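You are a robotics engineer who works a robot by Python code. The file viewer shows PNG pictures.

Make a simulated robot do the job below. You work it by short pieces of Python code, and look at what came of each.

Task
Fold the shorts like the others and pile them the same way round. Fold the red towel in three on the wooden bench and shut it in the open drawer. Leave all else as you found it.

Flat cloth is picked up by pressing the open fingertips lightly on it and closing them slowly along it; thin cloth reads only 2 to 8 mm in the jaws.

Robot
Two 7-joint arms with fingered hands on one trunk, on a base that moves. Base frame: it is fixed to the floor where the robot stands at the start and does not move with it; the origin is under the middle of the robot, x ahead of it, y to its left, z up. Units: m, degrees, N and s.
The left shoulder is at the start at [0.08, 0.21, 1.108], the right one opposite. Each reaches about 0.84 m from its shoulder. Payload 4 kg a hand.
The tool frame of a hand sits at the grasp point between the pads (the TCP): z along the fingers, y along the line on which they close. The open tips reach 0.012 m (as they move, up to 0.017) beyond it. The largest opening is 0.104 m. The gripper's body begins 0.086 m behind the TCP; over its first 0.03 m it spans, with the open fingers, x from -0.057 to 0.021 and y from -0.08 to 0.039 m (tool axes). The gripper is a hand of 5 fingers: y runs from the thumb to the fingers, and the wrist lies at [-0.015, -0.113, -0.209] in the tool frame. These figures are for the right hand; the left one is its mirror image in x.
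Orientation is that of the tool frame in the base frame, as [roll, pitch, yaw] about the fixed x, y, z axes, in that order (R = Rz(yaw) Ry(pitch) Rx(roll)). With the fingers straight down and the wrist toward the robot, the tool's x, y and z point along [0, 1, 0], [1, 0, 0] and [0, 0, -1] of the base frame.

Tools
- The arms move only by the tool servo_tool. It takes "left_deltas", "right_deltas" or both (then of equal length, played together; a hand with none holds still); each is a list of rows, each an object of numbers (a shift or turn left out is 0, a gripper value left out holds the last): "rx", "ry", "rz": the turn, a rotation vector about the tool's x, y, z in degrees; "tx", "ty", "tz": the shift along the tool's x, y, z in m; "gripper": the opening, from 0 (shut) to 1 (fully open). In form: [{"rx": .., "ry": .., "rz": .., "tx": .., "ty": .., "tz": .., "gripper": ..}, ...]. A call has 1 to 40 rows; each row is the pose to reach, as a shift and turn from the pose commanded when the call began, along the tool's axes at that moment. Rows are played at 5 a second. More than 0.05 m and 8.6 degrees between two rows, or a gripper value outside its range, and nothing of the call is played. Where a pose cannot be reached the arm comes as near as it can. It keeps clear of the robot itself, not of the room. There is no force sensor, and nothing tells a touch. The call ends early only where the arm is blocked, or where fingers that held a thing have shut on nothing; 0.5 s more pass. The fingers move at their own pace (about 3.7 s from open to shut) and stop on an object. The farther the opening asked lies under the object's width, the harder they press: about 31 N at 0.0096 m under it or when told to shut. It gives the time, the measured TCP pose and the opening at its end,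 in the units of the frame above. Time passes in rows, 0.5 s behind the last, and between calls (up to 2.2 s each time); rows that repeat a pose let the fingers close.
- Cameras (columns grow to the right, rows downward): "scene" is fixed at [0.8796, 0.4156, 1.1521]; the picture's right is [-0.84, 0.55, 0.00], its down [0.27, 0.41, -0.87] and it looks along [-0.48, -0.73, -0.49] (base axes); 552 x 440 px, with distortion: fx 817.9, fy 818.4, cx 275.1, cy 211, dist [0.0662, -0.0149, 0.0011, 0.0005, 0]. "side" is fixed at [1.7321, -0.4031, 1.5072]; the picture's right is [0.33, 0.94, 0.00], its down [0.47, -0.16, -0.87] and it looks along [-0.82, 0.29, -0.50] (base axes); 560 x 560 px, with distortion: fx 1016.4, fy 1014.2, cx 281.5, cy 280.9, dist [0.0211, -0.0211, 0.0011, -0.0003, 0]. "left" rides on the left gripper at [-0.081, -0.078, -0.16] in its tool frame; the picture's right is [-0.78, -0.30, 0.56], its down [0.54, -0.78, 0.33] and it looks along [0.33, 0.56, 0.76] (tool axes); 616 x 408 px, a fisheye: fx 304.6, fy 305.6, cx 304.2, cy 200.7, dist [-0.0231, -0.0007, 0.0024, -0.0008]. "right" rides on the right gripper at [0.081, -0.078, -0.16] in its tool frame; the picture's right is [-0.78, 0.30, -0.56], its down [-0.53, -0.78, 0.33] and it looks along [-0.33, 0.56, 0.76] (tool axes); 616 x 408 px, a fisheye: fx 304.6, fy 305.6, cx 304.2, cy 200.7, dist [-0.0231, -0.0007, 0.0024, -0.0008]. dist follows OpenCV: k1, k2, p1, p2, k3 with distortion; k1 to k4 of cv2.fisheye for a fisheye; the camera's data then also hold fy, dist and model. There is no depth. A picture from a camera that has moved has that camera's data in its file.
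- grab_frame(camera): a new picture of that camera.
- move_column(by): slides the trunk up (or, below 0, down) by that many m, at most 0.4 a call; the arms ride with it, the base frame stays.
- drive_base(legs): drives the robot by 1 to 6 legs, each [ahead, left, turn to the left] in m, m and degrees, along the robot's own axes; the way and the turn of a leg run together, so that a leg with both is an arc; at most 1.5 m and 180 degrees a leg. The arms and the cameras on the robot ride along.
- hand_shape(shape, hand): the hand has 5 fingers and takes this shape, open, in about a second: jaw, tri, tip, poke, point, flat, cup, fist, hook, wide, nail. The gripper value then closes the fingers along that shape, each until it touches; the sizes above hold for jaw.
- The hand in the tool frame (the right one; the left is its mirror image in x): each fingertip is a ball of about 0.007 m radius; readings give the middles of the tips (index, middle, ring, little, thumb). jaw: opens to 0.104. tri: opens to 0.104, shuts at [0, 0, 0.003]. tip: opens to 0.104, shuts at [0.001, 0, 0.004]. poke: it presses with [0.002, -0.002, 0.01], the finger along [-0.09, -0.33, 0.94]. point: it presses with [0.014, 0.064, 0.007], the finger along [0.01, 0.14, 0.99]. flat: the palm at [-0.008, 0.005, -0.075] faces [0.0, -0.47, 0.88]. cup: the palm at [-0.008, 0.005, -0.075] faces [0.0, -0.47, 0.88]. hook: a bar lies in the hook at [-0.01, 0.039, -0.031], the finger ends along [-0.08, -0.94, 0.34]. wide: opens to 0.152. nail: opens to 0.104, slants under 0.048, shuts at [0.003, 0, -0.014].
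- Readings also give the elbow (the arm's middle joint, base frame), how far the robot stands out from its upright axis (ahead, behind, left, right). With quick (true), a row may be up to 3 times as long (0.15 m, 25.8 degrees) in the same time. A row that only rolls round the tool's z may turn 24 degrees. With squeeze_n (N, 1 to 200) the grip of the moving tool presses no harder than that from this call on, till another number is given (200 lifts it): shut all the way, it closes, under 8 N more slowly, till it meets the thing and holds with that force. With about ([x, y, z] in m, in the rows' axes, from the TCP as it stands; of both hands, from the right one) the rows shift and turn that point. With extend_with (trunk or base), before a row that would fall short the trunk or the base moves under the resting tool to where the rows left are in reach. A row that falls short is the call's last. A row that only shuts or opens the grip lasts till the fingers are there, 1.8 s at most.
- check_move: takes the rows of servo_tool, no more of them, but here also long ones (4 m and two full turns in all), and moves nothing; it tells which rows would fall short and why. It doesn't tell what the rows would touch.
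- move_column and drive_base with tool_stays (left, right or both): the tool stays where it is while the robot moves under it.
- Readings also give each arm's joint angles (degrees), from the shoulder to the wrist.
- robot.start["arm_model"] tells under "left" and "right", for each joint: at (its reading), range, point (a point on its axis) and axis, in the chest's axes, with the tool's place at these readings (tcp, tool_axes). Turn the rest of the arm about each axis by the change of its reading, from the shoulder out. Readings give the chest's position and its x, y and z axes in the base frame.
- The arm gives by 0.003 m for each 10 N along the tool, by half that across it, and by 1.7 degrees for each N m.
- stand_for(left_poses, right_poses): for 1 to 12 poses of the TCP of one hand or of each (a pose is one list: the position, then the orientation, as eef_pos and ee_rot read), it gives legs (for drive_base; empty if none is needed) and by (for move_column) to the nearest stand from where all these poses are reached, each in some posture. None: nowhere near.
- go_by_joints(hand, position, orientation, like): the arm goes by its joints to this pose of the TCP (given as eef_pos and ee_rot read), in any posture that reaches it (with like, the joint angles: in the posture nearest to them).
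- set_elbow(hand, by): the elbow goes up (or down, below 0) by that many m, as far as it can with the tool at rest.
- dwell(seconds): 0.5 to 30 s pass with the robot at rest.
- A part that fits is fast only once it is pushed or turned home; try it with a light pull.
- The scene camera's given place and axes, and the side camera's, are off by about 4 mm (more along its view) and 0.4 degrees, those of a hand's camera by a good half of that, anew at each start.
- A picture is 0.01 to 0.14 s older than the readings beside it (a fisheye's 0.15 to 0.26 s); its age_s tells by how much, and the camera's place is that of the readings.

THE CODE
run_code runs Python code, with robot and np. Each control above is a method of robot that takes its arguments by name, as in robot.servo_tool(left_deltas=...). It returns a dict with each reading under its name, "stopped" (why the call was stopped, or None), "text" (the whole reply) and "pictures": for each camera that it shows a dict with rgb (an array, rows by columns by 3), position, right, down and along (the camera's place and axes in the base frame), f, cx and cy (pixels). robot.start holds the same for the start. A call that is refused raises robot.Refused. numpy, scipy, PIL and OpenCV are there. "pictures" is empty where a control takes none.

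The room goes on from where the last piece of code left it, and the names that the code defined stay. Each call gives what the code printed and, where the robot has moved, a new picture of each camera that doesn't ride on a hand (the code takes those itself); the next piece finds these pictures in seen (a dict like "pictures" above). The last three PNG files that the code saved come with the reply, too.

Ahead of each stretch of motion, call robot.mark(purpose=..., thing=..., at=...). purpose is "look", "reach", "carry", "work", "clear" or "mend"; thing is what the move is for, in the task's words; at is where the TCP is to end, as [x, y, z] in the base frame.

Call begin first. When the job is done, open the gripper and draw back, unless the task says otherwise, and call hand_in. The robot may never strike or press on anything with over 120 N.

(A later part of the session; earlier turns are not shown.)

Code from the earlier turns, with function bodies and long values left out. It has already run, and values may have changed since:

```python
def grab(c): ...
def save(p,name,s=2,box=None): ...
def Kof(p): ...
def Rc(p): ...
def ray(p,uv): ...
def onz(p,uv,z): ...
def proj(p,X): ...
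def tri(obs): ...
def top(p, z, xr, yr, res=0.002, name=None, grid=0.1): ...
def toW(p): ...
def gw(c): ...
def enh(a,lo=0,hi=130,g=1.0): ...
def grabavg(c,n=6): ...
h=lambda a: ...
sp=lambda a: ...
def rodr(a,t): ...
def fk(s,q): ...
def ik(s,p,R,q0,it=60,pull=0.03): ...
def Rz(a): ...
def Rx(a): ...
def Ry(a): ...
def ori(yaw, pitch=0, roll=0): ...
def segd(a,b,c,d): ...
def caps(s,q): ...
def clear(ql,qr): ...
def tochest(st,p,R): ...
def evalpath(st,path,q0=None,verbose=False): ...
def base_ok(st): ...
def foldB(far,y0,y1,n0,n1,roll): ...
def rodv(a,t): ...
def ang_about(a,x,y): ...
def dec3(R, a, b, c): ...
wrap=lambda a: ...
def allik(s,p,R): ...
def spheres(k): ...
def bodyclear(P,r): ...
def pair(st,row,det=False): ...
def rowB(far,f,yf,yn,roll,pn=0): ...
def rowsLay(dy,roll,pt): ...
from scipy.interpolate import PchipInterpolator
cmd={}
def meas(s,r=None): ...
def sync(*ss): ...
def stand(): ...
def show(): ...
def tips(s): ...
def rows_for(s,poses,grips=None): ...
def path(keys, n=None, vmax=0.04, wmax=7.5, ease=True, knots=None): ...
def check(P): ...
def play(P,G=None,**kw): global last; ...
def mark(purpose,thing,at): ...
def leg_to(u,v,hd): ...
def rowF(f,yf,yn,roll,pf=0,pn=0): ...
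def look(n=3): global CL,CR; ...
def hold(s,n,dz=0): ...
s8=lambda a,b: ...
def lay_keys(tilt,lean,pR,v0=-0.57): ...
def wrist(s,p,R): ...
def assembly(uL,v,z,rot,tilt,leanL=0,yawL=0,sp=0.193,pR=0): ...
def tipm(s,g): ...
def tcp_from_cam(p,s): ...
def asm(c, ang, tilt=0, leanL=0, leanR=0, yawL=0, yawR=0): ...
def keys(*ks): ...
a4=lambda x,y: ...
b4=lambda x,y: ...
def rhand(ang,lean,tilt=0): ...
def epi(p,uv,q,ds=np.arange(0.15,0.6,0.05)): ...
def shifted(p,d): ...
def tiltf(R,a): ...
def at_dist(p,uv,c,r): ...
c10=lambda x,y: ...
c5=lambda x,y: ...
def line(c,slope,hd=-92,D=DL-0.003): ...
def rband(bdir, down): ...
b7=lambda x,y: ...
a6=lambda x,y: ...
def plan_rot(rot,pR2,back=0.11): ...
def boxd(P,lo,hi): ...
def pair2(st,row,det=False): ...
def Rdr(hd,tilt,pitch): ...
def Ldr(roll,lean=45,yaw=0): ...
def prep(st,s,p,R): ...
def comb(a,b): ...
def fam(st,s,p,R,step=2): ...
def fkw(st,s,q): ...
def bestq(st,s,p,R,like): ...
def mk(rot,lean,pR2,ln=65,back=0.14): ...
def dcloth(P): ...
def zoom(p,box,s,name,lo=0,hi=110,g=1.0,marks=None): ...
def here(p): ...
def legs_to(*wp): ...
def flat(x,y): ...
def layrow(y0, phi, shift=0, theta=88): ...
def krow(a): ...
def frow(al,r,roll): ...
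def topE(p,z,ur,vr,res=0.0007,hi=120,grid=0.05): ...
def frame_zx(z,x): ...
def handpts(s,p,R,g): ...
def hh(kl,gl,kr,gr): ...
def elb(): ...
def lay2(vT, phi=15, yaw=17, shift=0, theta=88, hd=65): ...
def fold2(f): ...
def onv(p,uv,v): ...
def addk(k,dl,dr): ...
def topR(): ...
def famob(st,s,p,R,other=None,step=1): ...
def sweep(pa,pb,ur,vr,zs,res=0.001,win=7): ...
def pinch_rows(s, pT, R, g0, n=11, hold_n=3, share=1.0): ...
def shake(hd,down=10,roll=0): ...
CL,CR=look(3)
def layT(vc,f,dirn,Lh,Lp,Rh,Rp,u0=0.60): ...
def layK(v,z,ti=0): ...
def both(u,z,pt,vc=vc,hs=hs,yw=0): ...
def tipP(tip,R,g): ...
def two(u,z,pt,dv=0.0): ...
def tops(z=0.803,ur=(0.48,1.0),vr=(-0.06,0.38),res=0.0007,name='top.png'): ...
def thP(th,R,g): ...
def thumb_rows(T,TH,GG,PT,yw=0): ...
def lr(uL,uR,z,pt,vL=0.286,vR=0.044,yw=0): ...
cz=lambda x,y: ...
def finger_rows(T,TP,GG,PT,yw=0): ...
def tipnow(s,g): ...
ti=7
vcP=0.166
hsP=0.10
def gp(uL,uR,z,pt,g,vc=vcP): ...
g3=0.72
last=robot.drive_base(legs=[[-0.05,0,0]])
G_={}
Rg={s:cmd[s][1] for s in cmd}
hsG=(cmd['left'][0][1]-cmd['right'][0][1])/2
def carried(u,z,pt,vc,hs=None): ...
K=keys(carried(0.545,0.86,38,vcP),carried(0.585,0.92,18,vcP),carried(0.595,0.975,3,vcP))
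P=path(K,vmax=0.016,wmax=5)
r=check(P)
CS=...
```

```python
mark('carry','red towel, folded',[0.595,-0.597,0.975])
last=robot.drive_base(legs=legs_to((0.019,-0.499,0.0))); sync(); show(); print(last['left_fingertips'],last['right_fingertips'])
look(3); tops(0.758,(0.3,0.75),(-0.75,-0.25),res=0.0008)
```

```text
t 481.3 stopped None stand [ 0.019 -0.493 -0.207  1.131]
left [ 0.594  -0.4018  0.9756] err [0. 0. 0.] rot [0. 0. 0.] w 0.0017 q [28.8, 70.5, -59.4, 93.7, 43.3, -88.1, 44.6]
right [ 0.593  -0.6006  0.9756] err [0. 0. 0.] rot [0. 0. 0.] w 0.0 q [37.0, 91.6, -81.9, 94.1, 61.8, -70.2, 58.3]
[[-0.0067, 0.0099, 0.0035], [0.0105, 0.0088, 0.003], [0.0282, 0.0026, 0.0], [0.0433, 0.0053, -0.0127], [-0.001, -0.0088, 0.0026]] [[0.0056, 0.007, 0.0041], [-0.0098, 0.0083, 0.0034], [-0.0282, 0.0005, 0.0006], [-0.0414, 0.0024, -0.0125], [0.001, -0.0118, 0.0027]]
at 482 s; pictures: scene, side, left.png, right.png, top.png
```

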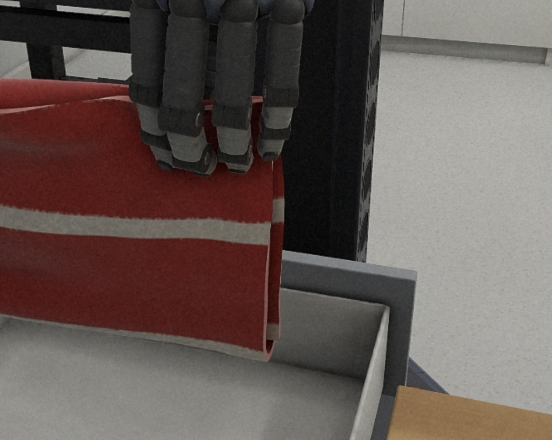

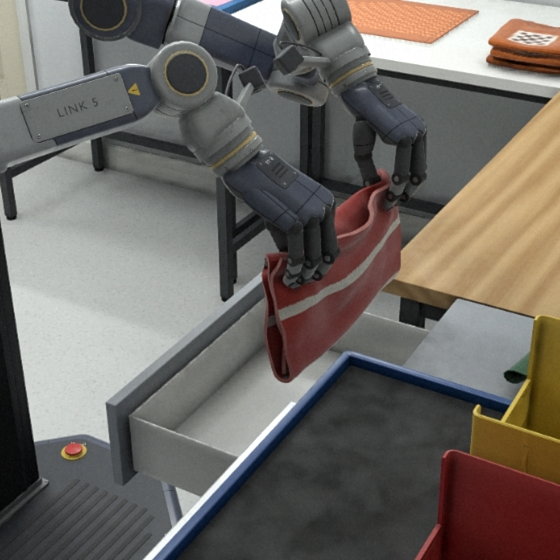

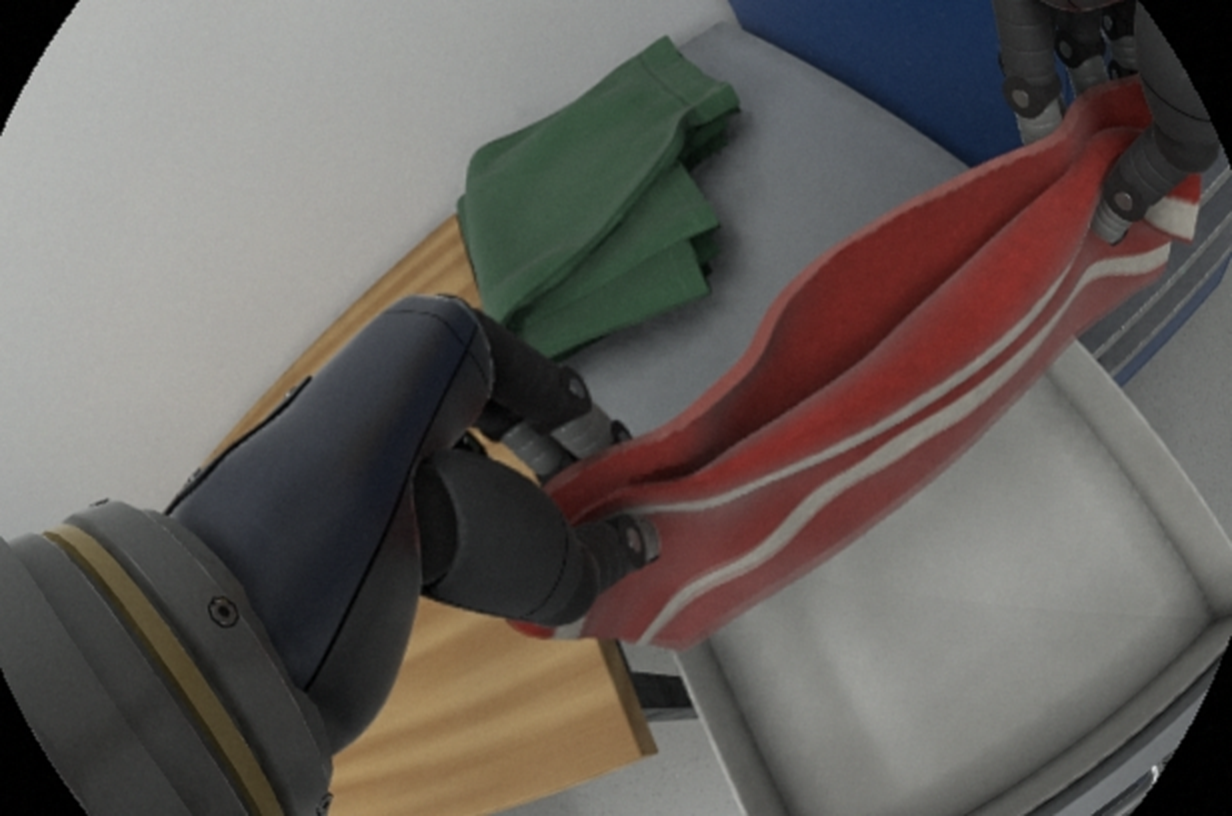

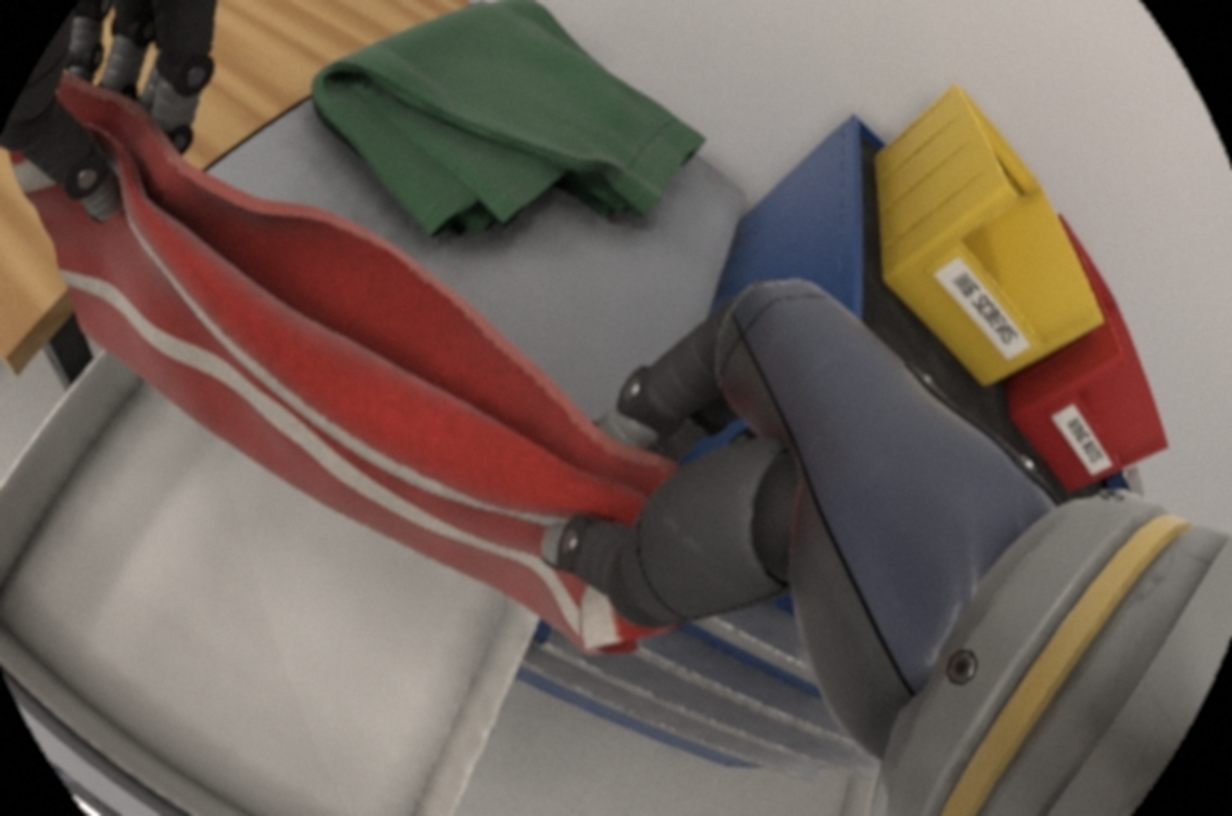

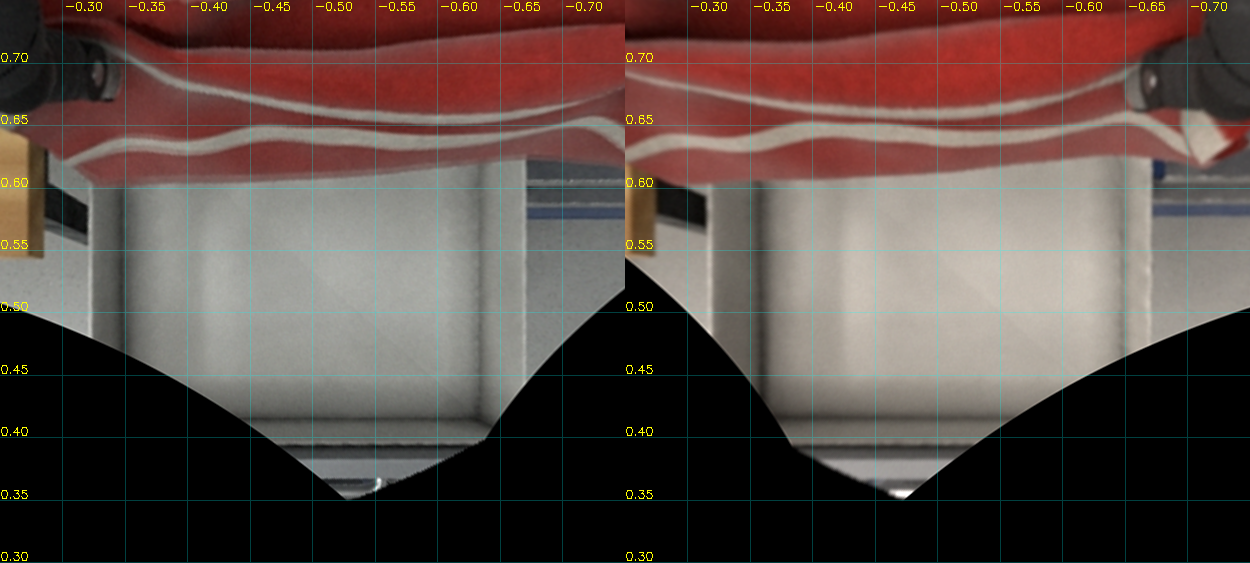

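```python
vD=-0.4955
ks=[carried(0.602,0.90,3,vD,hsG),carried(0.602,0.825,3,vD,hsG),carried(0.585,0.806,5,vD,hsG),carried(0.543,0.787,9,vD,hsG),carried(0.503,0.748,13,vD,hsG),carried(0.486,0.717,15,vD,hsG)]
for s in ('left','right'):
    a,r_=handpts(s,*ks[-1][s],0.38); m=a[:,2]-r_<0.79; print(s,'u',(a[m,0]-r_[m]).min().round(3),'v',(a[m,1]-r_[m]).min().round(3),(a[m,1]+r_[m]).max().round(3))
    print(' panel',(boxd(a,(0.372,-0.695,0.65),(0.392,-0.30,0.787))-r_).min().round(3),' bench',(boxd(a,(0.542,-0.29,0.765),(1.1,0.6,0.80))-r_).min().round(3))
    a,r_=handpts(s,*ks[1][s],0); print(' cab',(boxd(a,(0.66,-0.705,0.3),(1.1,-0.295,0.80))-r_).min().round(3),' blue',(boxd(a,(0.66,-1.3,0.3),(1.1,-0.713,0.975))-r_).min().round(3))
K=keys(*ks); P=path(K,n=27,knots=[0,4,9,12,17,22,26]); r=check(P); print(len(P['left']))
if 'every row' in r['text']:
    mark('carry','red towel, folded',K['right'][-1][0])
    play(P,{'left':0,'right':0}); show(); print(elb()); look(3)
```

```text
left u 0.409 v -0.413 -0.328
 panel 0.017  bench 0.052
 cab 0.042  blue 0.281
right u 0.409 v -0.663 -0.578
 panel 0.017  bench 0.289
 cab 0.042  blue 0.058
every row is in reach
left fingertips at the last pose, as now bent (base frame): [[0.639, 0.019, 0.716], [0.628, 0.034, 0.716], [0.613, 0.044, 0.716], [0.603, 0.056, 0.727], [0.621, 0.014, 0.712]]
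right fingertips at the last pose, as now bent (base frame): [[0.759, -0.123, 0.715], [0.771, -0.134, 0.715], [0.779, -0.151, 0.715], [0.789, -0.163, 0.726], [0.75, -0.14, 0.711]]
27
t 488.2 stopped None stand [ 0.019 -0.494 -0.21   1.13 ]
left [ 0.4861 -0.3958  0.7175] err [ 0.1 -1.   0.5] rot [ 0.1 -0.1  0.2] w 0.0017 q [78.0, 27.6, -118.2, 104.1, -12.5, -49.5, 54.2]
right [ 0.486  -0.5967  0.7171] err [-0.  -0.4  0.1] rot [ 0.1  0.3 -0.1] w 0.0 q [55.0, 51.2, -121.9, 103.7, -10.8, -55.6, 87.3]
{'left': array([ 0.111, -0.14 ,  0.869]), 'right': array([ 0.219, -0.914,  0.95 ])}
None
at 488 s; pictures: scene, side, left.png, right.png
```

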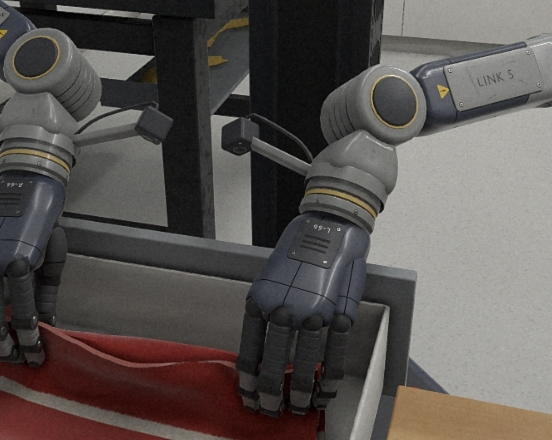

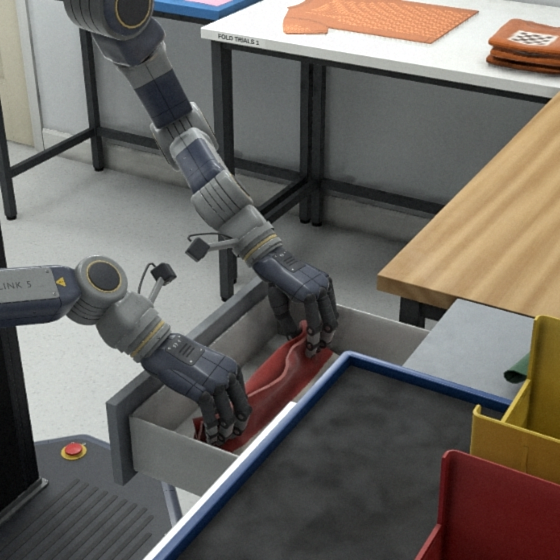

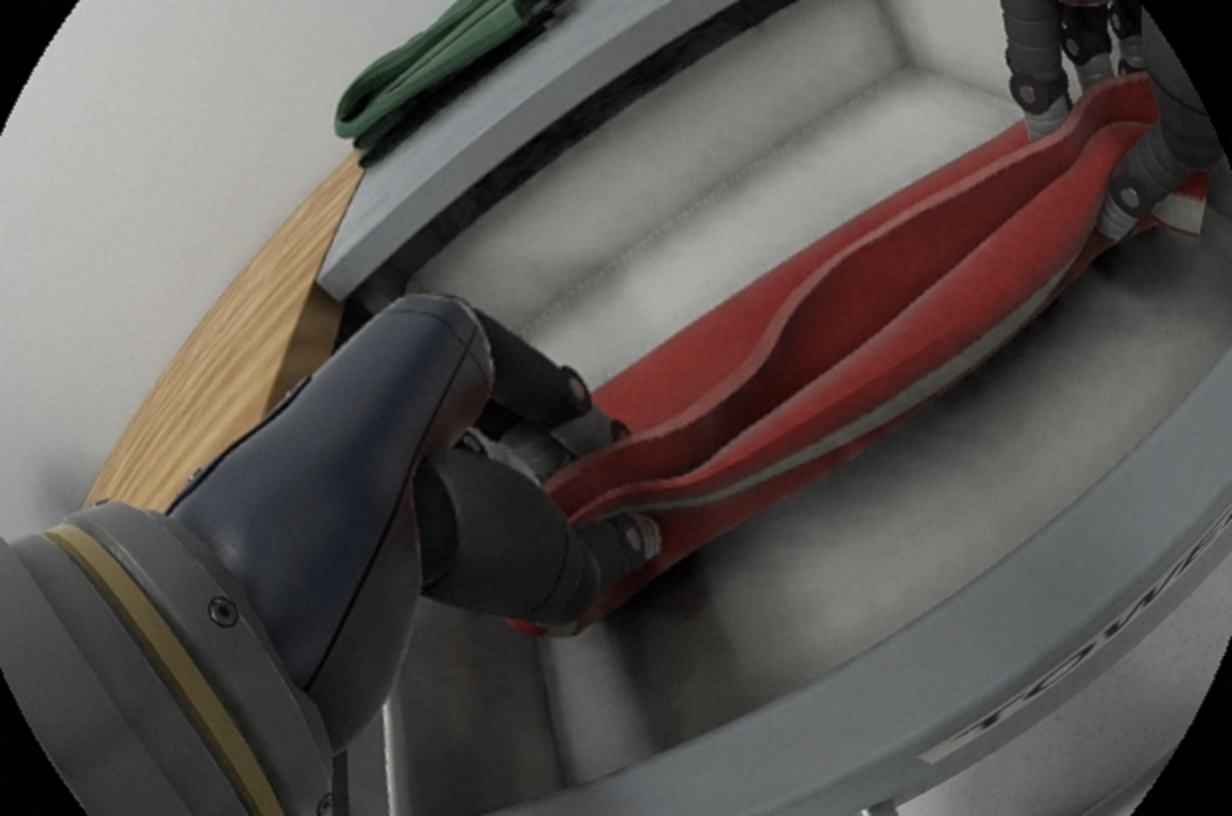

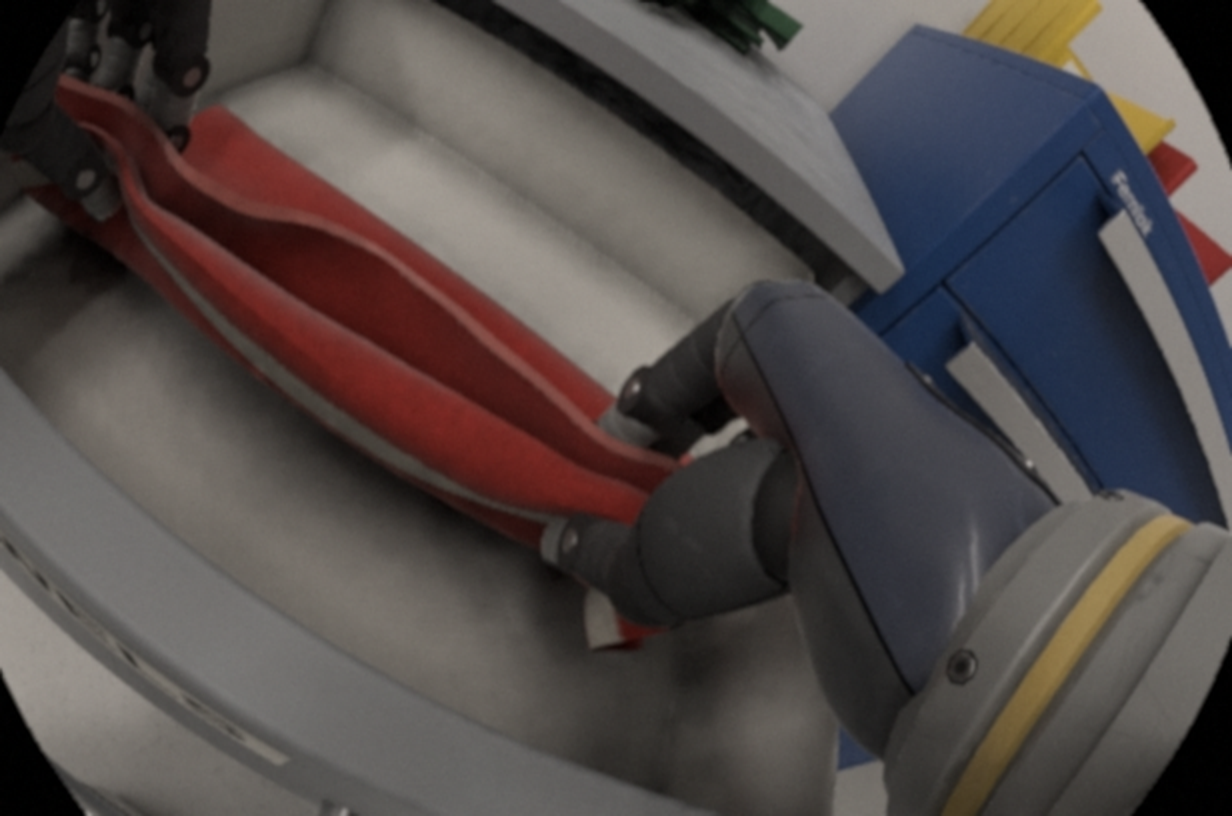

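```python
def rel_rows(T,UZ,GG,PT):
    f=PchipInterpolator(T,np.array(UZ,float)); P={'left':[],'right':[]}; gs=[]
    for i in range(1,T[-1]+1):
        g=float(np.interp(i,T,GG)); gs.append(g); u_,z_=f(i); k=carried(0,0,np.interp(i,T,PT),vD,hsG-0.002*min(1,i/5))
        for s in P:
            R=k[s][1]; o=R@np.array([0,0.007+0.052*g,0.004]); P[s].append((np.array([u_-o[0],k[s][0][1],z_-o[2]]),R))
    return P,gs
t0=tipnow('right',0); print(t0)
P,gs=rel_rows([0,7,11,15,20],[(t0[0],t0[2]),(0.492,0.717),(0.477,0.728),(0.485,0.775),(0.51,0.87)],[0,0.34,0.34,0.34,0.34],[15,1,-8,-8,0])
for i in range(0,20,2):
    o=[]
    for s in P:
        a,r_=handpts(s,*P[s][i],gs[i]); m=a[:,2]-r_<0.76
        o+=[(boxd(a,(0.372,-0.695,0.65),(0.395,-0.30,0.787))-r_).min().round(3)]+([(a[m,1]-r_[m]).min().round(3),(a[m,1]+r_[m]).max().round(3)] if m.any() else [])
    print(i,[float(x) for x in o],hh(P['left'][i],gs[i],P['right'][i],gs[i]))
r=check(P)
```

```text
[ 0.49375418 -0.59532691  0.71498251]
0 [0.016, -0.413, -0.34, 0.016, -0.651, -0.578] (0.04, 27, 27)
2 [0.018, -0.414, -0.341, 0.018, -0.65, -0.577] (0.039, 27, 27)
4 [0.017, -0.415, -0.342, 0.017, -0.649, -0.576] (0.037, 27, 27)
6 [0.013, -0.415, -0.343, 0.013, -0.648, -0.576] (0.037, 27, 27)
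8 [0.01, -0.415, -0.343, 0.01, -0.648, -0.576] (0.037, 27, 27)
10 [0.01, -0.415, -0.343, 0.01, -0.648, -0.576] (0.037, 27, 27)
12 [0.015, -0.415, -0.343, 0.015, -0.648, -0.576] (0.037, 27, 27)
14 [0.029, 0.029] (0.037, 27, 27)
16 [0.046, 0.046] (0.037, 27, 27)
18 [0.078, 0.078] (0.037, 27, 27)
every row is in reach
left fingertips at the last pose, as now bent (base frame): [[0.64, 0.017, 0.87], [0.628, 0.031, 0.869], [0.613, 0.042, 0.871], [0.605, 0.056, 0.882], [0.621, 0.011, 0.871]]
right fingertips at the last pose, as now bent (base frame): [[0.757, -0.122, 0.869], [0.768, -0.134, 0.869], [0.777, -0.151, 0.871], [0.788, -0.161, 0.881], [0.747, -0.139, 0.871]]
at 488 s; pictures: scene, side
```

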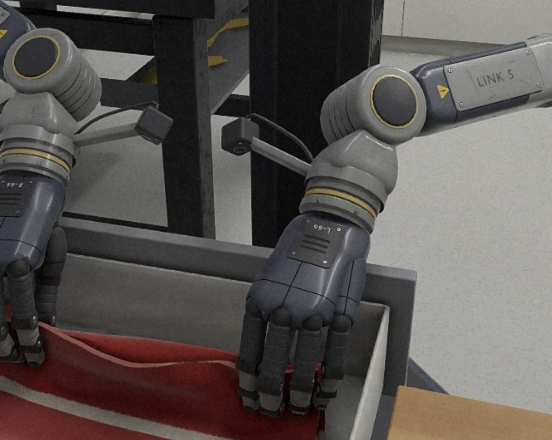

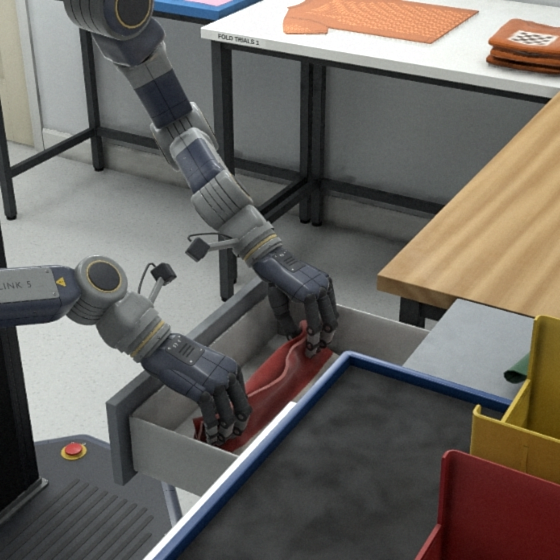

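```python
mark('clear','red towel, folded',P['right'][-1][0])
play(P,{'left':gs,'right':gs}); show(); look(3); tops(0.697,(0.36,0.72),(-0.72,-0.28),res=0.0007)
```

```text
t 492.7 stopped None stand [ 0.019 -0.494 -0.21   1.131]
left [ 0.4854 -0.3979  0.8742] err [-0.  -1.2  0.3] rot [0.1 0.2 0.1] w 0.0347 q [41.0, 46.7, -71.5, 115.4, 27.2, -91.7, 47.3]
right [ 0.4856 -0.5951  0.8743] err [ 0.2 -0.9  0.4] rot [0.1 0.2 0.2] w 0.0347 q [44.4, 77.6, -93.8, 114.9, 44.2, -73.1, 72.6]
at 493 s; pictures: scene, side, left.png, right.png, top.png
```

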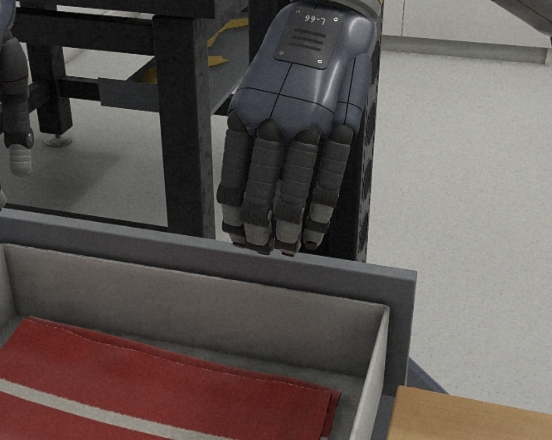

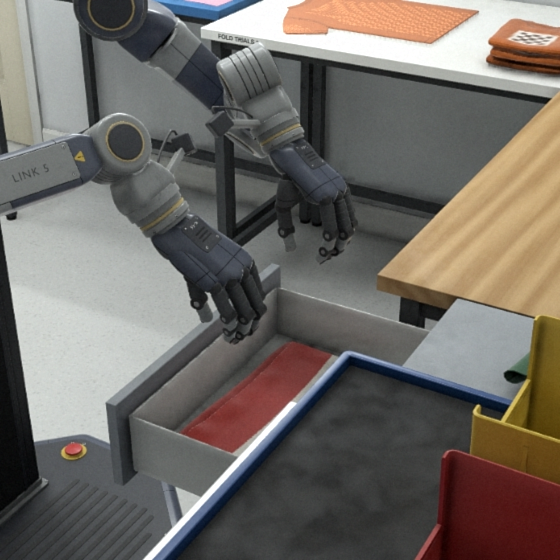

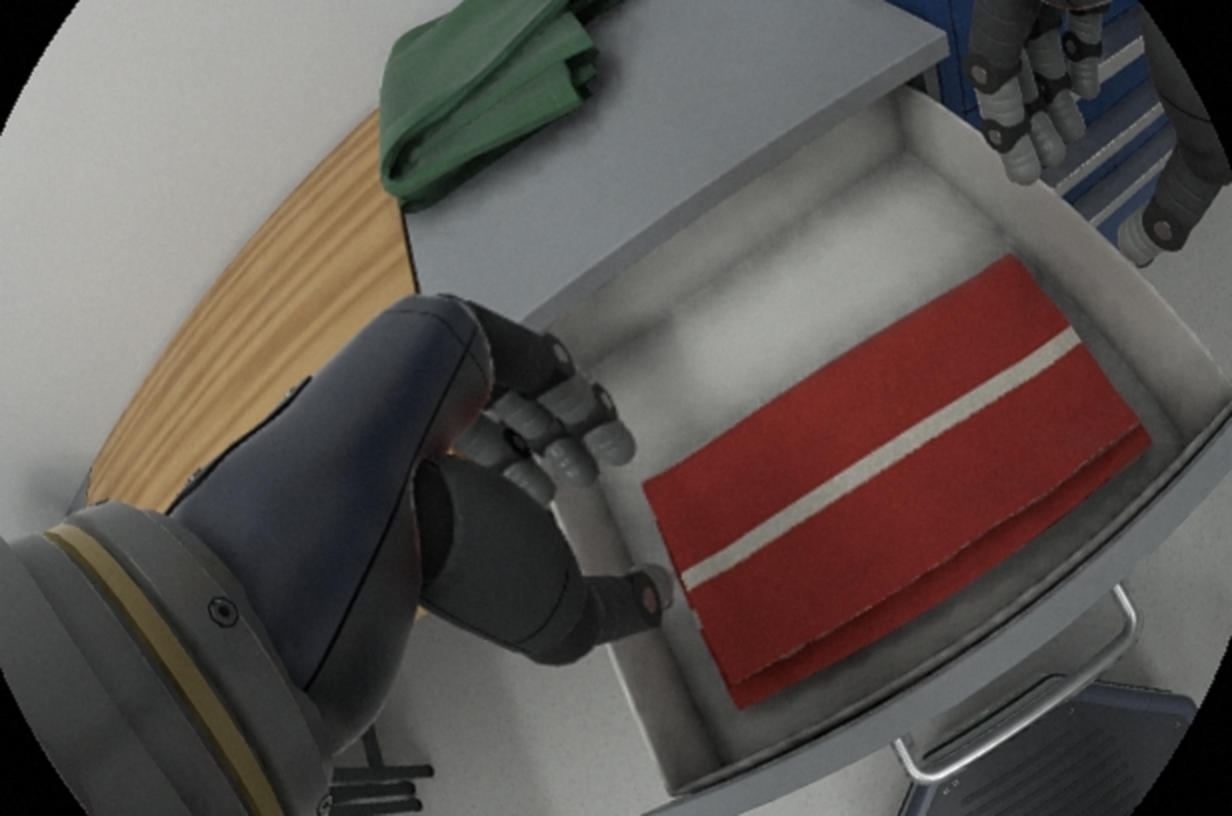

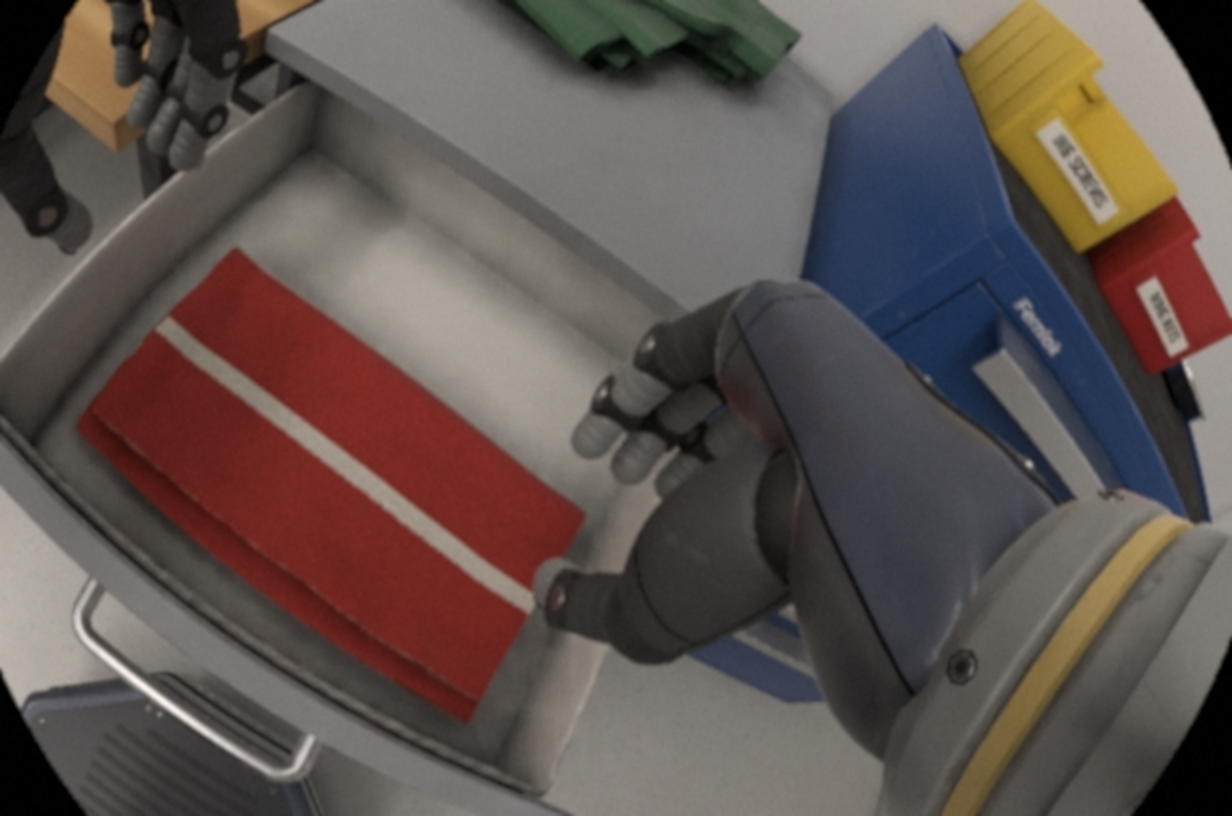

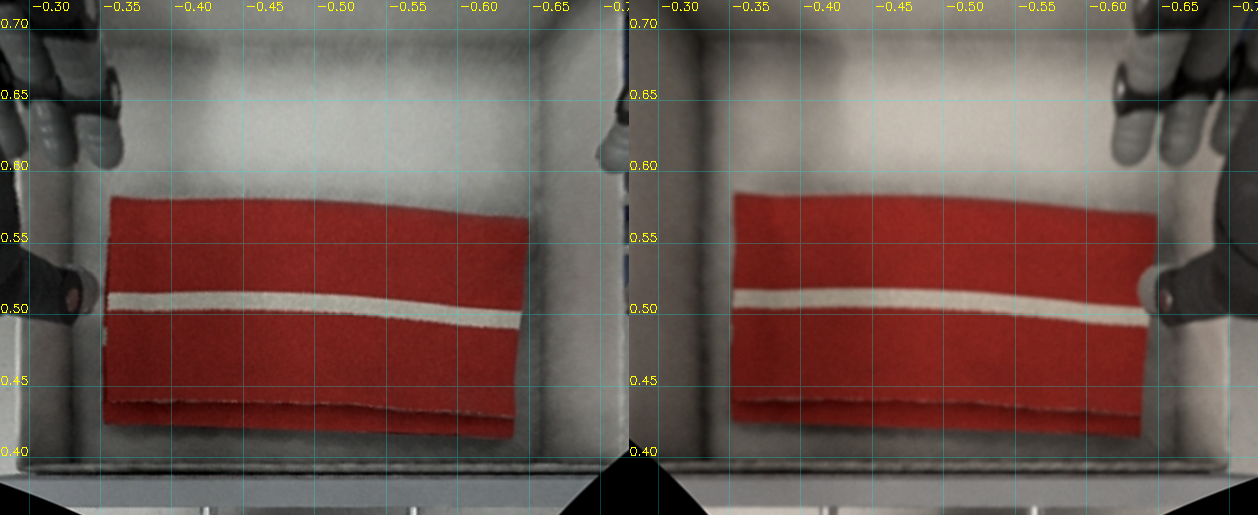

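```python
look(5)
cl=zoom(CL,(400,0,520,90),9,'zl.png',0,200); cr=zoom(CR,(100,0,220,90),9,'zr.png',0,200)
print('handle left bend',tri([(CL,h((925,778))),(CR,h((78,622)))]))
print('handle right bend',tri([(CL,h((1135,622))),(CR,h((285,777)))]))
print('handle left foot',tri([(CL,h((898,742))),(CR,h((96,582)))]))
print('top right corner',tri([(CL,h((948,35))),(CS if False else CR,h((0,0)))]) if False else onz(CL,np.array([h((948,35))]),0.799))
print('top left corner',onz(CR,np.array([h((268,29))]),0.799))
print('drawer back L',tri([(CL,h((548,328))),(CR,h((322,88)))]))
CS=grabavg('side',4); cs=zoom(CS,(90,240,450,500),3,'zs.png',0,220)
```

```text
handle left bend (array([ 0.3435, -0.4309,  0.7268]), [0.0012, 0.0012])
handle right bend (array([ 0.3442, -0.5583,  0.7293]), [0.002, 0.002])
handle left foot (array([ 0.3666, -0.4262,  0.719 ]), [0.0008, 0.0008])
top right corner [[ 0.66268375 -0.69511824  0.799     ]]
top left corner [[ 0.67054032 -0.28834054  0.799     ]]
drawer back L (array([ 0.6112, -0.3877,  0.835 ]), [0.0015, 0.0015])
at 493 s; pictures: zl.png, zr.png, zs.png
```

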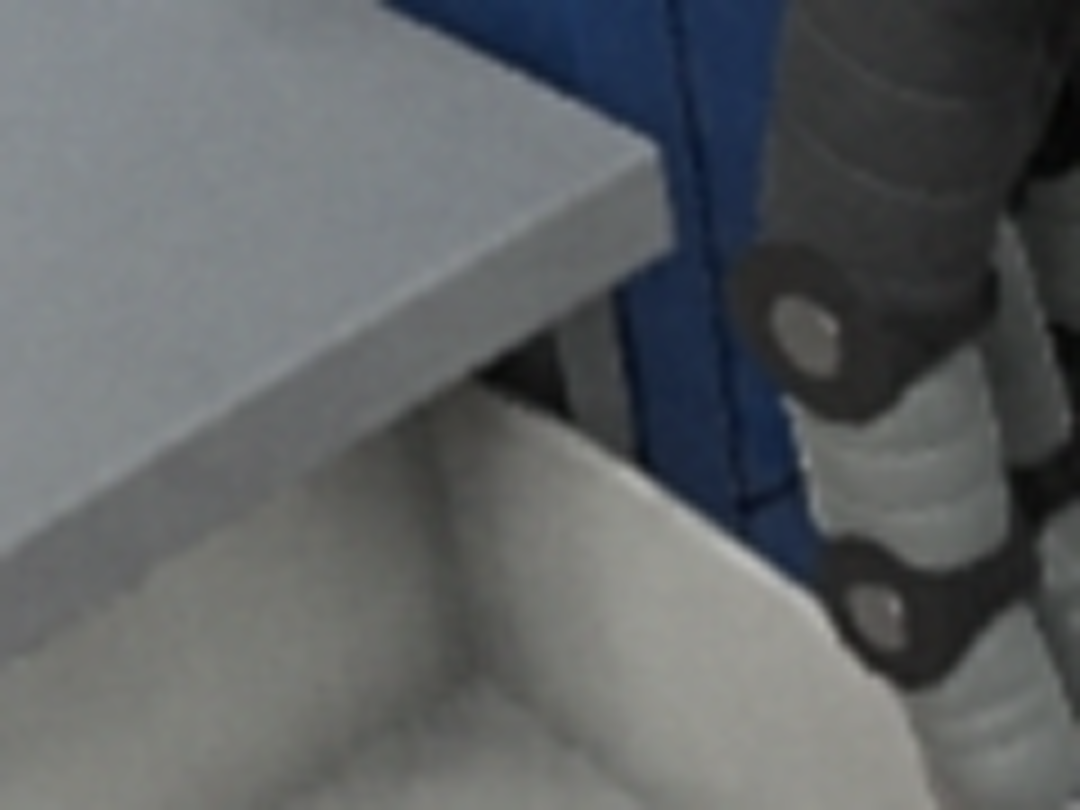

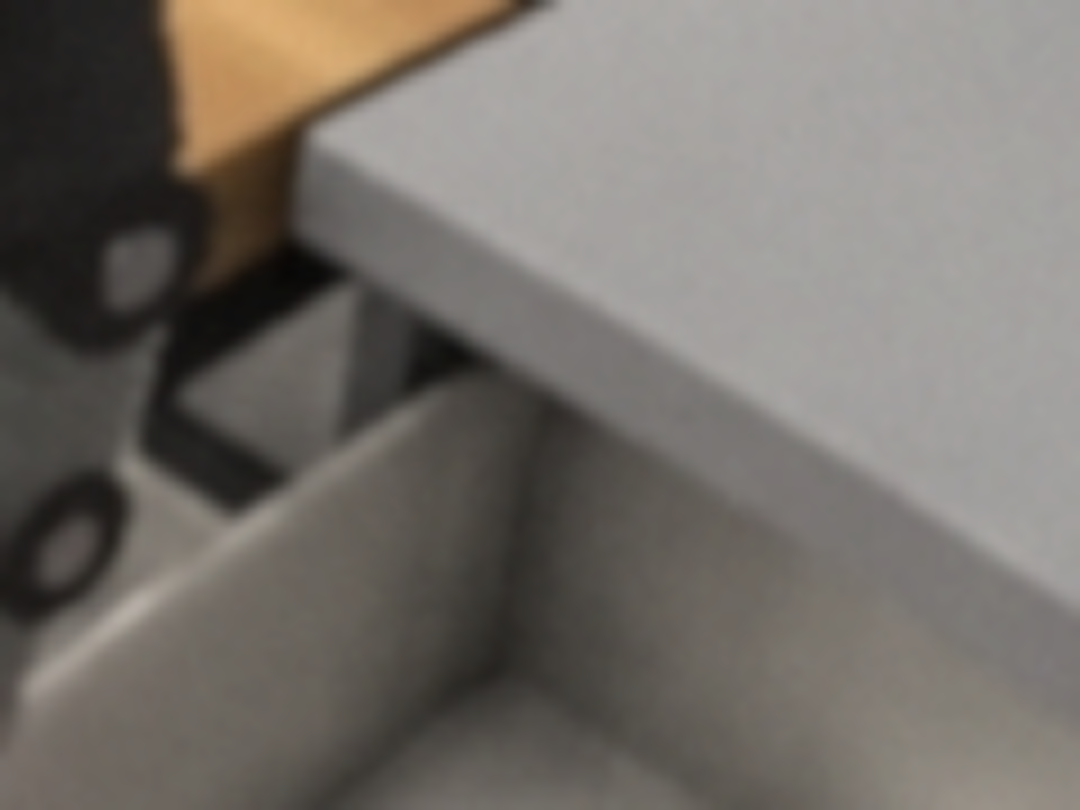

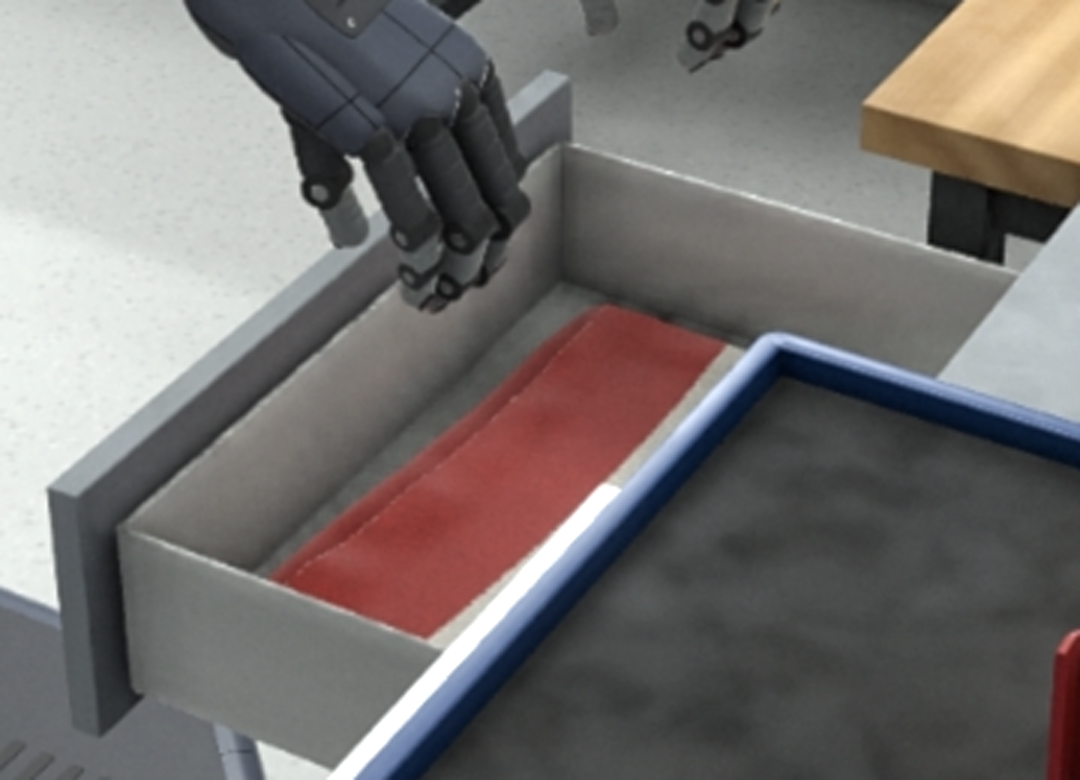

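```python
gq=0.2
def pk(u,pt,z=0.72,v=-0.612): return tipP((u,v,z),ori(0,pt),gq)
for u in (0.019,-0.03,-0.06,-0.09,-0.12):
    for z in (1.13,1.05):
        s4=(u,-0.494,0,z)
        print(u,z,[round(float(pair2(s4,{'right':k})),3) for k in (pk(0.335,15,0.85),pk(0.345,30),pk(0.36,35),pk(0.36,45),pk(0.45,45),pk(0.55,45),pk(0.672,45),pk(0.672,55))])
```

```text
0.019 1.13 [-1.0, -1.0, -1.0, -1.0, -1.0, 0.059, 0.07, 0.072]
0.019 1.05 [-1.0, -1.0, -1.0, -1.0, -1.0, 0.049, 0.07, 0.069]
-0.03 1.13 [0.03, -1.0, -1.0, -1.0, 0.024, 0.077, 0.07, 0.072]
-0.03 1.05 [-1.0, -1.0, -1.0, -1.0, 0.029, 0.064, 0.07, 0.07]
-0.06 1.13 [0.046, -1.0, -1.0, -1.0, 0.044, 0.085, 0.07, 0.043]
-0.06 1.05 [0.021, 0.015, -1.0, -1.0, 0.044, 0.075, 0.07, 0.072]
-0.09 1.13 [0.064, 0.014, 0.015, -1.0, 0.062, 0.09, 0.045, -1.0]
-0.09 1.05 [0.042, 0.037, 0.033, -1.0, 0.051, 0.082, 0.07, 0.072]
-0.12 1.13 [0.084, 0.04, 0.042, 0.024, 0.072, 0.103, -1.0, -1.0]
-0.12 1.05 [0.064, 0.056, 0.049, 0.029, 0.06, 0.082, 0.07, 0.05]
at 493 s; pictures: none, as the robot has not moved
```

```python
def front(R,g):
    a,r_=handpts('right',np.zeros(3),R,g); return (a[:,0]+r_).max(),a[(a[:,0]+r_).argmax(),2]
def pf(uf,pt,z=0.712,v=-0.612):
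    R=ori(0,pt); return (np.array([uf-front(R,gq)[0],v,z]),R)
for pt in (10,20,25,30,35,40,45): print(pt,np.round(front(ori(0,pt),gq),4))
for u in (-0.09,-0.10,-0.11):
    s4=(u,-0.494,0,1.131)
    print(u,[(lambda a:(float(a[0]),a[1].astype(int).tolist()[2:4]) if a[0]>-1 else a)(pair2(s4,{'right':k},True)) for k in (pf(0.355,10,0.83),pf(0.355,22),pf(0.40,25),pf(0.5,35),pf(0.675,40),pf(0.682,40),pf(0.682,45),pf(0.682,40,0.725))])
```

```text
10 [0.0404 0.0307]
20 [0.0346 0.0356]
25 [0.0314 0.0376]
30 [0.0281 0.0393]
35 [0.0248 0.0081]
40 [0.024  0.0095]
45 [0.0231 0.0109]
-0.09 [(0.075, [-126, 128]), (0.031, [-139, 109]), (0.063, [-131, 102]), (0.09, [-122, 83]), (0.063, [85, 36]), (0.054, [76, 33]), (0.043, [68, 29]), (0.066, [84, 37])]
-0.1 [(0.082, [-125, 127]), (0.04, [-137, 108]), (0.066, [-131, 101]), (0.091, [-121, 81]), (0.051, [67, 32]), (0.042, [57, 28]), (0.032, [39, 24]), (0.053, [66, 33])]
-0.11 [(0.089, [-125, 125]), (0.049, [-135, 107]), (0.073, [-129, 100]), (0.094, [-124, 79]), (0.039, [47, 27]), (0.03, [0, 23]), (0.02, [1, 18]), (0.041, [37, 28])]
at 493 s; pictures: none, as the robot has not moved
```

```python
mark('reach','open drawer',pf(0.37,22)[0])
last=robot.drive_base(legs=[[-0.10,0,0]]); sync(); show()
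P1=path({'right':[pf(0.365,8,0.84,-0.608),pf(0.356,18,0.76),pf(0.362,22,0.712)]},vmax=0.025)
Pa=path({'right':[pf(0.365,8,0.84,-0.608),pf(0.356,18,0.76),pf(0.362,22,0.712),pf(0.5,35),pf(0.68,40)]}); r=check(Pa)
if 'every row' in r['text']:
    ok=play(P1,{'right':gq}); show()
    if ok:
        P2=path({'right':[pf(0.385,24),pf(0.5,35),pf(0.62,40),pf(0.652,40)]},n=24,knots=[0,4,13,21,25],ease=False)
        mark('work','open drawer',pf(0.675,40)[0])
        play(P2,{'right':gq}); show(); print(last['right_fingertips']); look(3)
```

```text
t 494.4 stopped None stand [-0.079 -0.5   -0.276  1.131]
left [ 0.3863 -0.3981  0.8736] err [0. 0. 0.] rot [0. 0. 0.] w 0.0347 q [41.1, 46.6, -71.5, 115.3, 27.2, -91.6, 47.3]
right [ 0.3865 -0.5957  0.8737] err [0. 0. 0.] rot [0. 0. 0.] w 0.0347 q [44.5, 77.5, -93.8, 114.8, 44.2, -73.0, 72.5]
every row is in reach
right fingertips at the last pose, as now bent (base frame): [[0.908, -0.015, 0.726], [0.919, -0.028, 0.725], [0.929, -0.042, 0.729], [0.934, -0.057, 0.739], [0.883, -0.046, 0.693]]
t 497.1 stopped None stand [-0.079 -0.5   -0.276  1.131]
left [ 0.3859 -0.398   0.8739] err [-0.4  0.   0.3] rot [-0.  -0.1  0. ] w 0.0347 q [41.0, 46.7, -71.5, 115.3, 27.2, -91.6, 47.3]
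right [ 0.3281 -0.6117  0.7119] err [-0.5  0.3 -0.1] rot [ 0.4 -0.1  0.1] w 0.0198 q [47.1, 56.1, -140.9, 109.2, -25.9, -78.4, 112.9]
t 502.3 stopped None stand [-0.079 -0.5   -0.276  1.13 ]
left [ 0.386  -0.3978  0.8739] err [-0.3  0.3  0.3] rot [0. 0. 0.] w 0.0347 q [41.0, 46.7, -71.4, 115.5, 27.2, -91.8, 47.3]
right [ 0.627  -0.6117  0.7124] err [-1.   0.3  0.4] rot [ 0.1  0.2 -0.2] w 0.0201 q [17.0, 58.7, -114.5, 48.8, -32.9, -45.0, 130.9]
[[0.0054, 0.0165, 0.0041], [-0.0113, 0.0176, 0.0047], [-0.0281, 0.0181, 0.0002], [-0.0428, 0.0207, -0.0115], [-0.0006, -0.0186, 0.0038]]
at 502 s; pictures: scene, side, left.png, right.png
```

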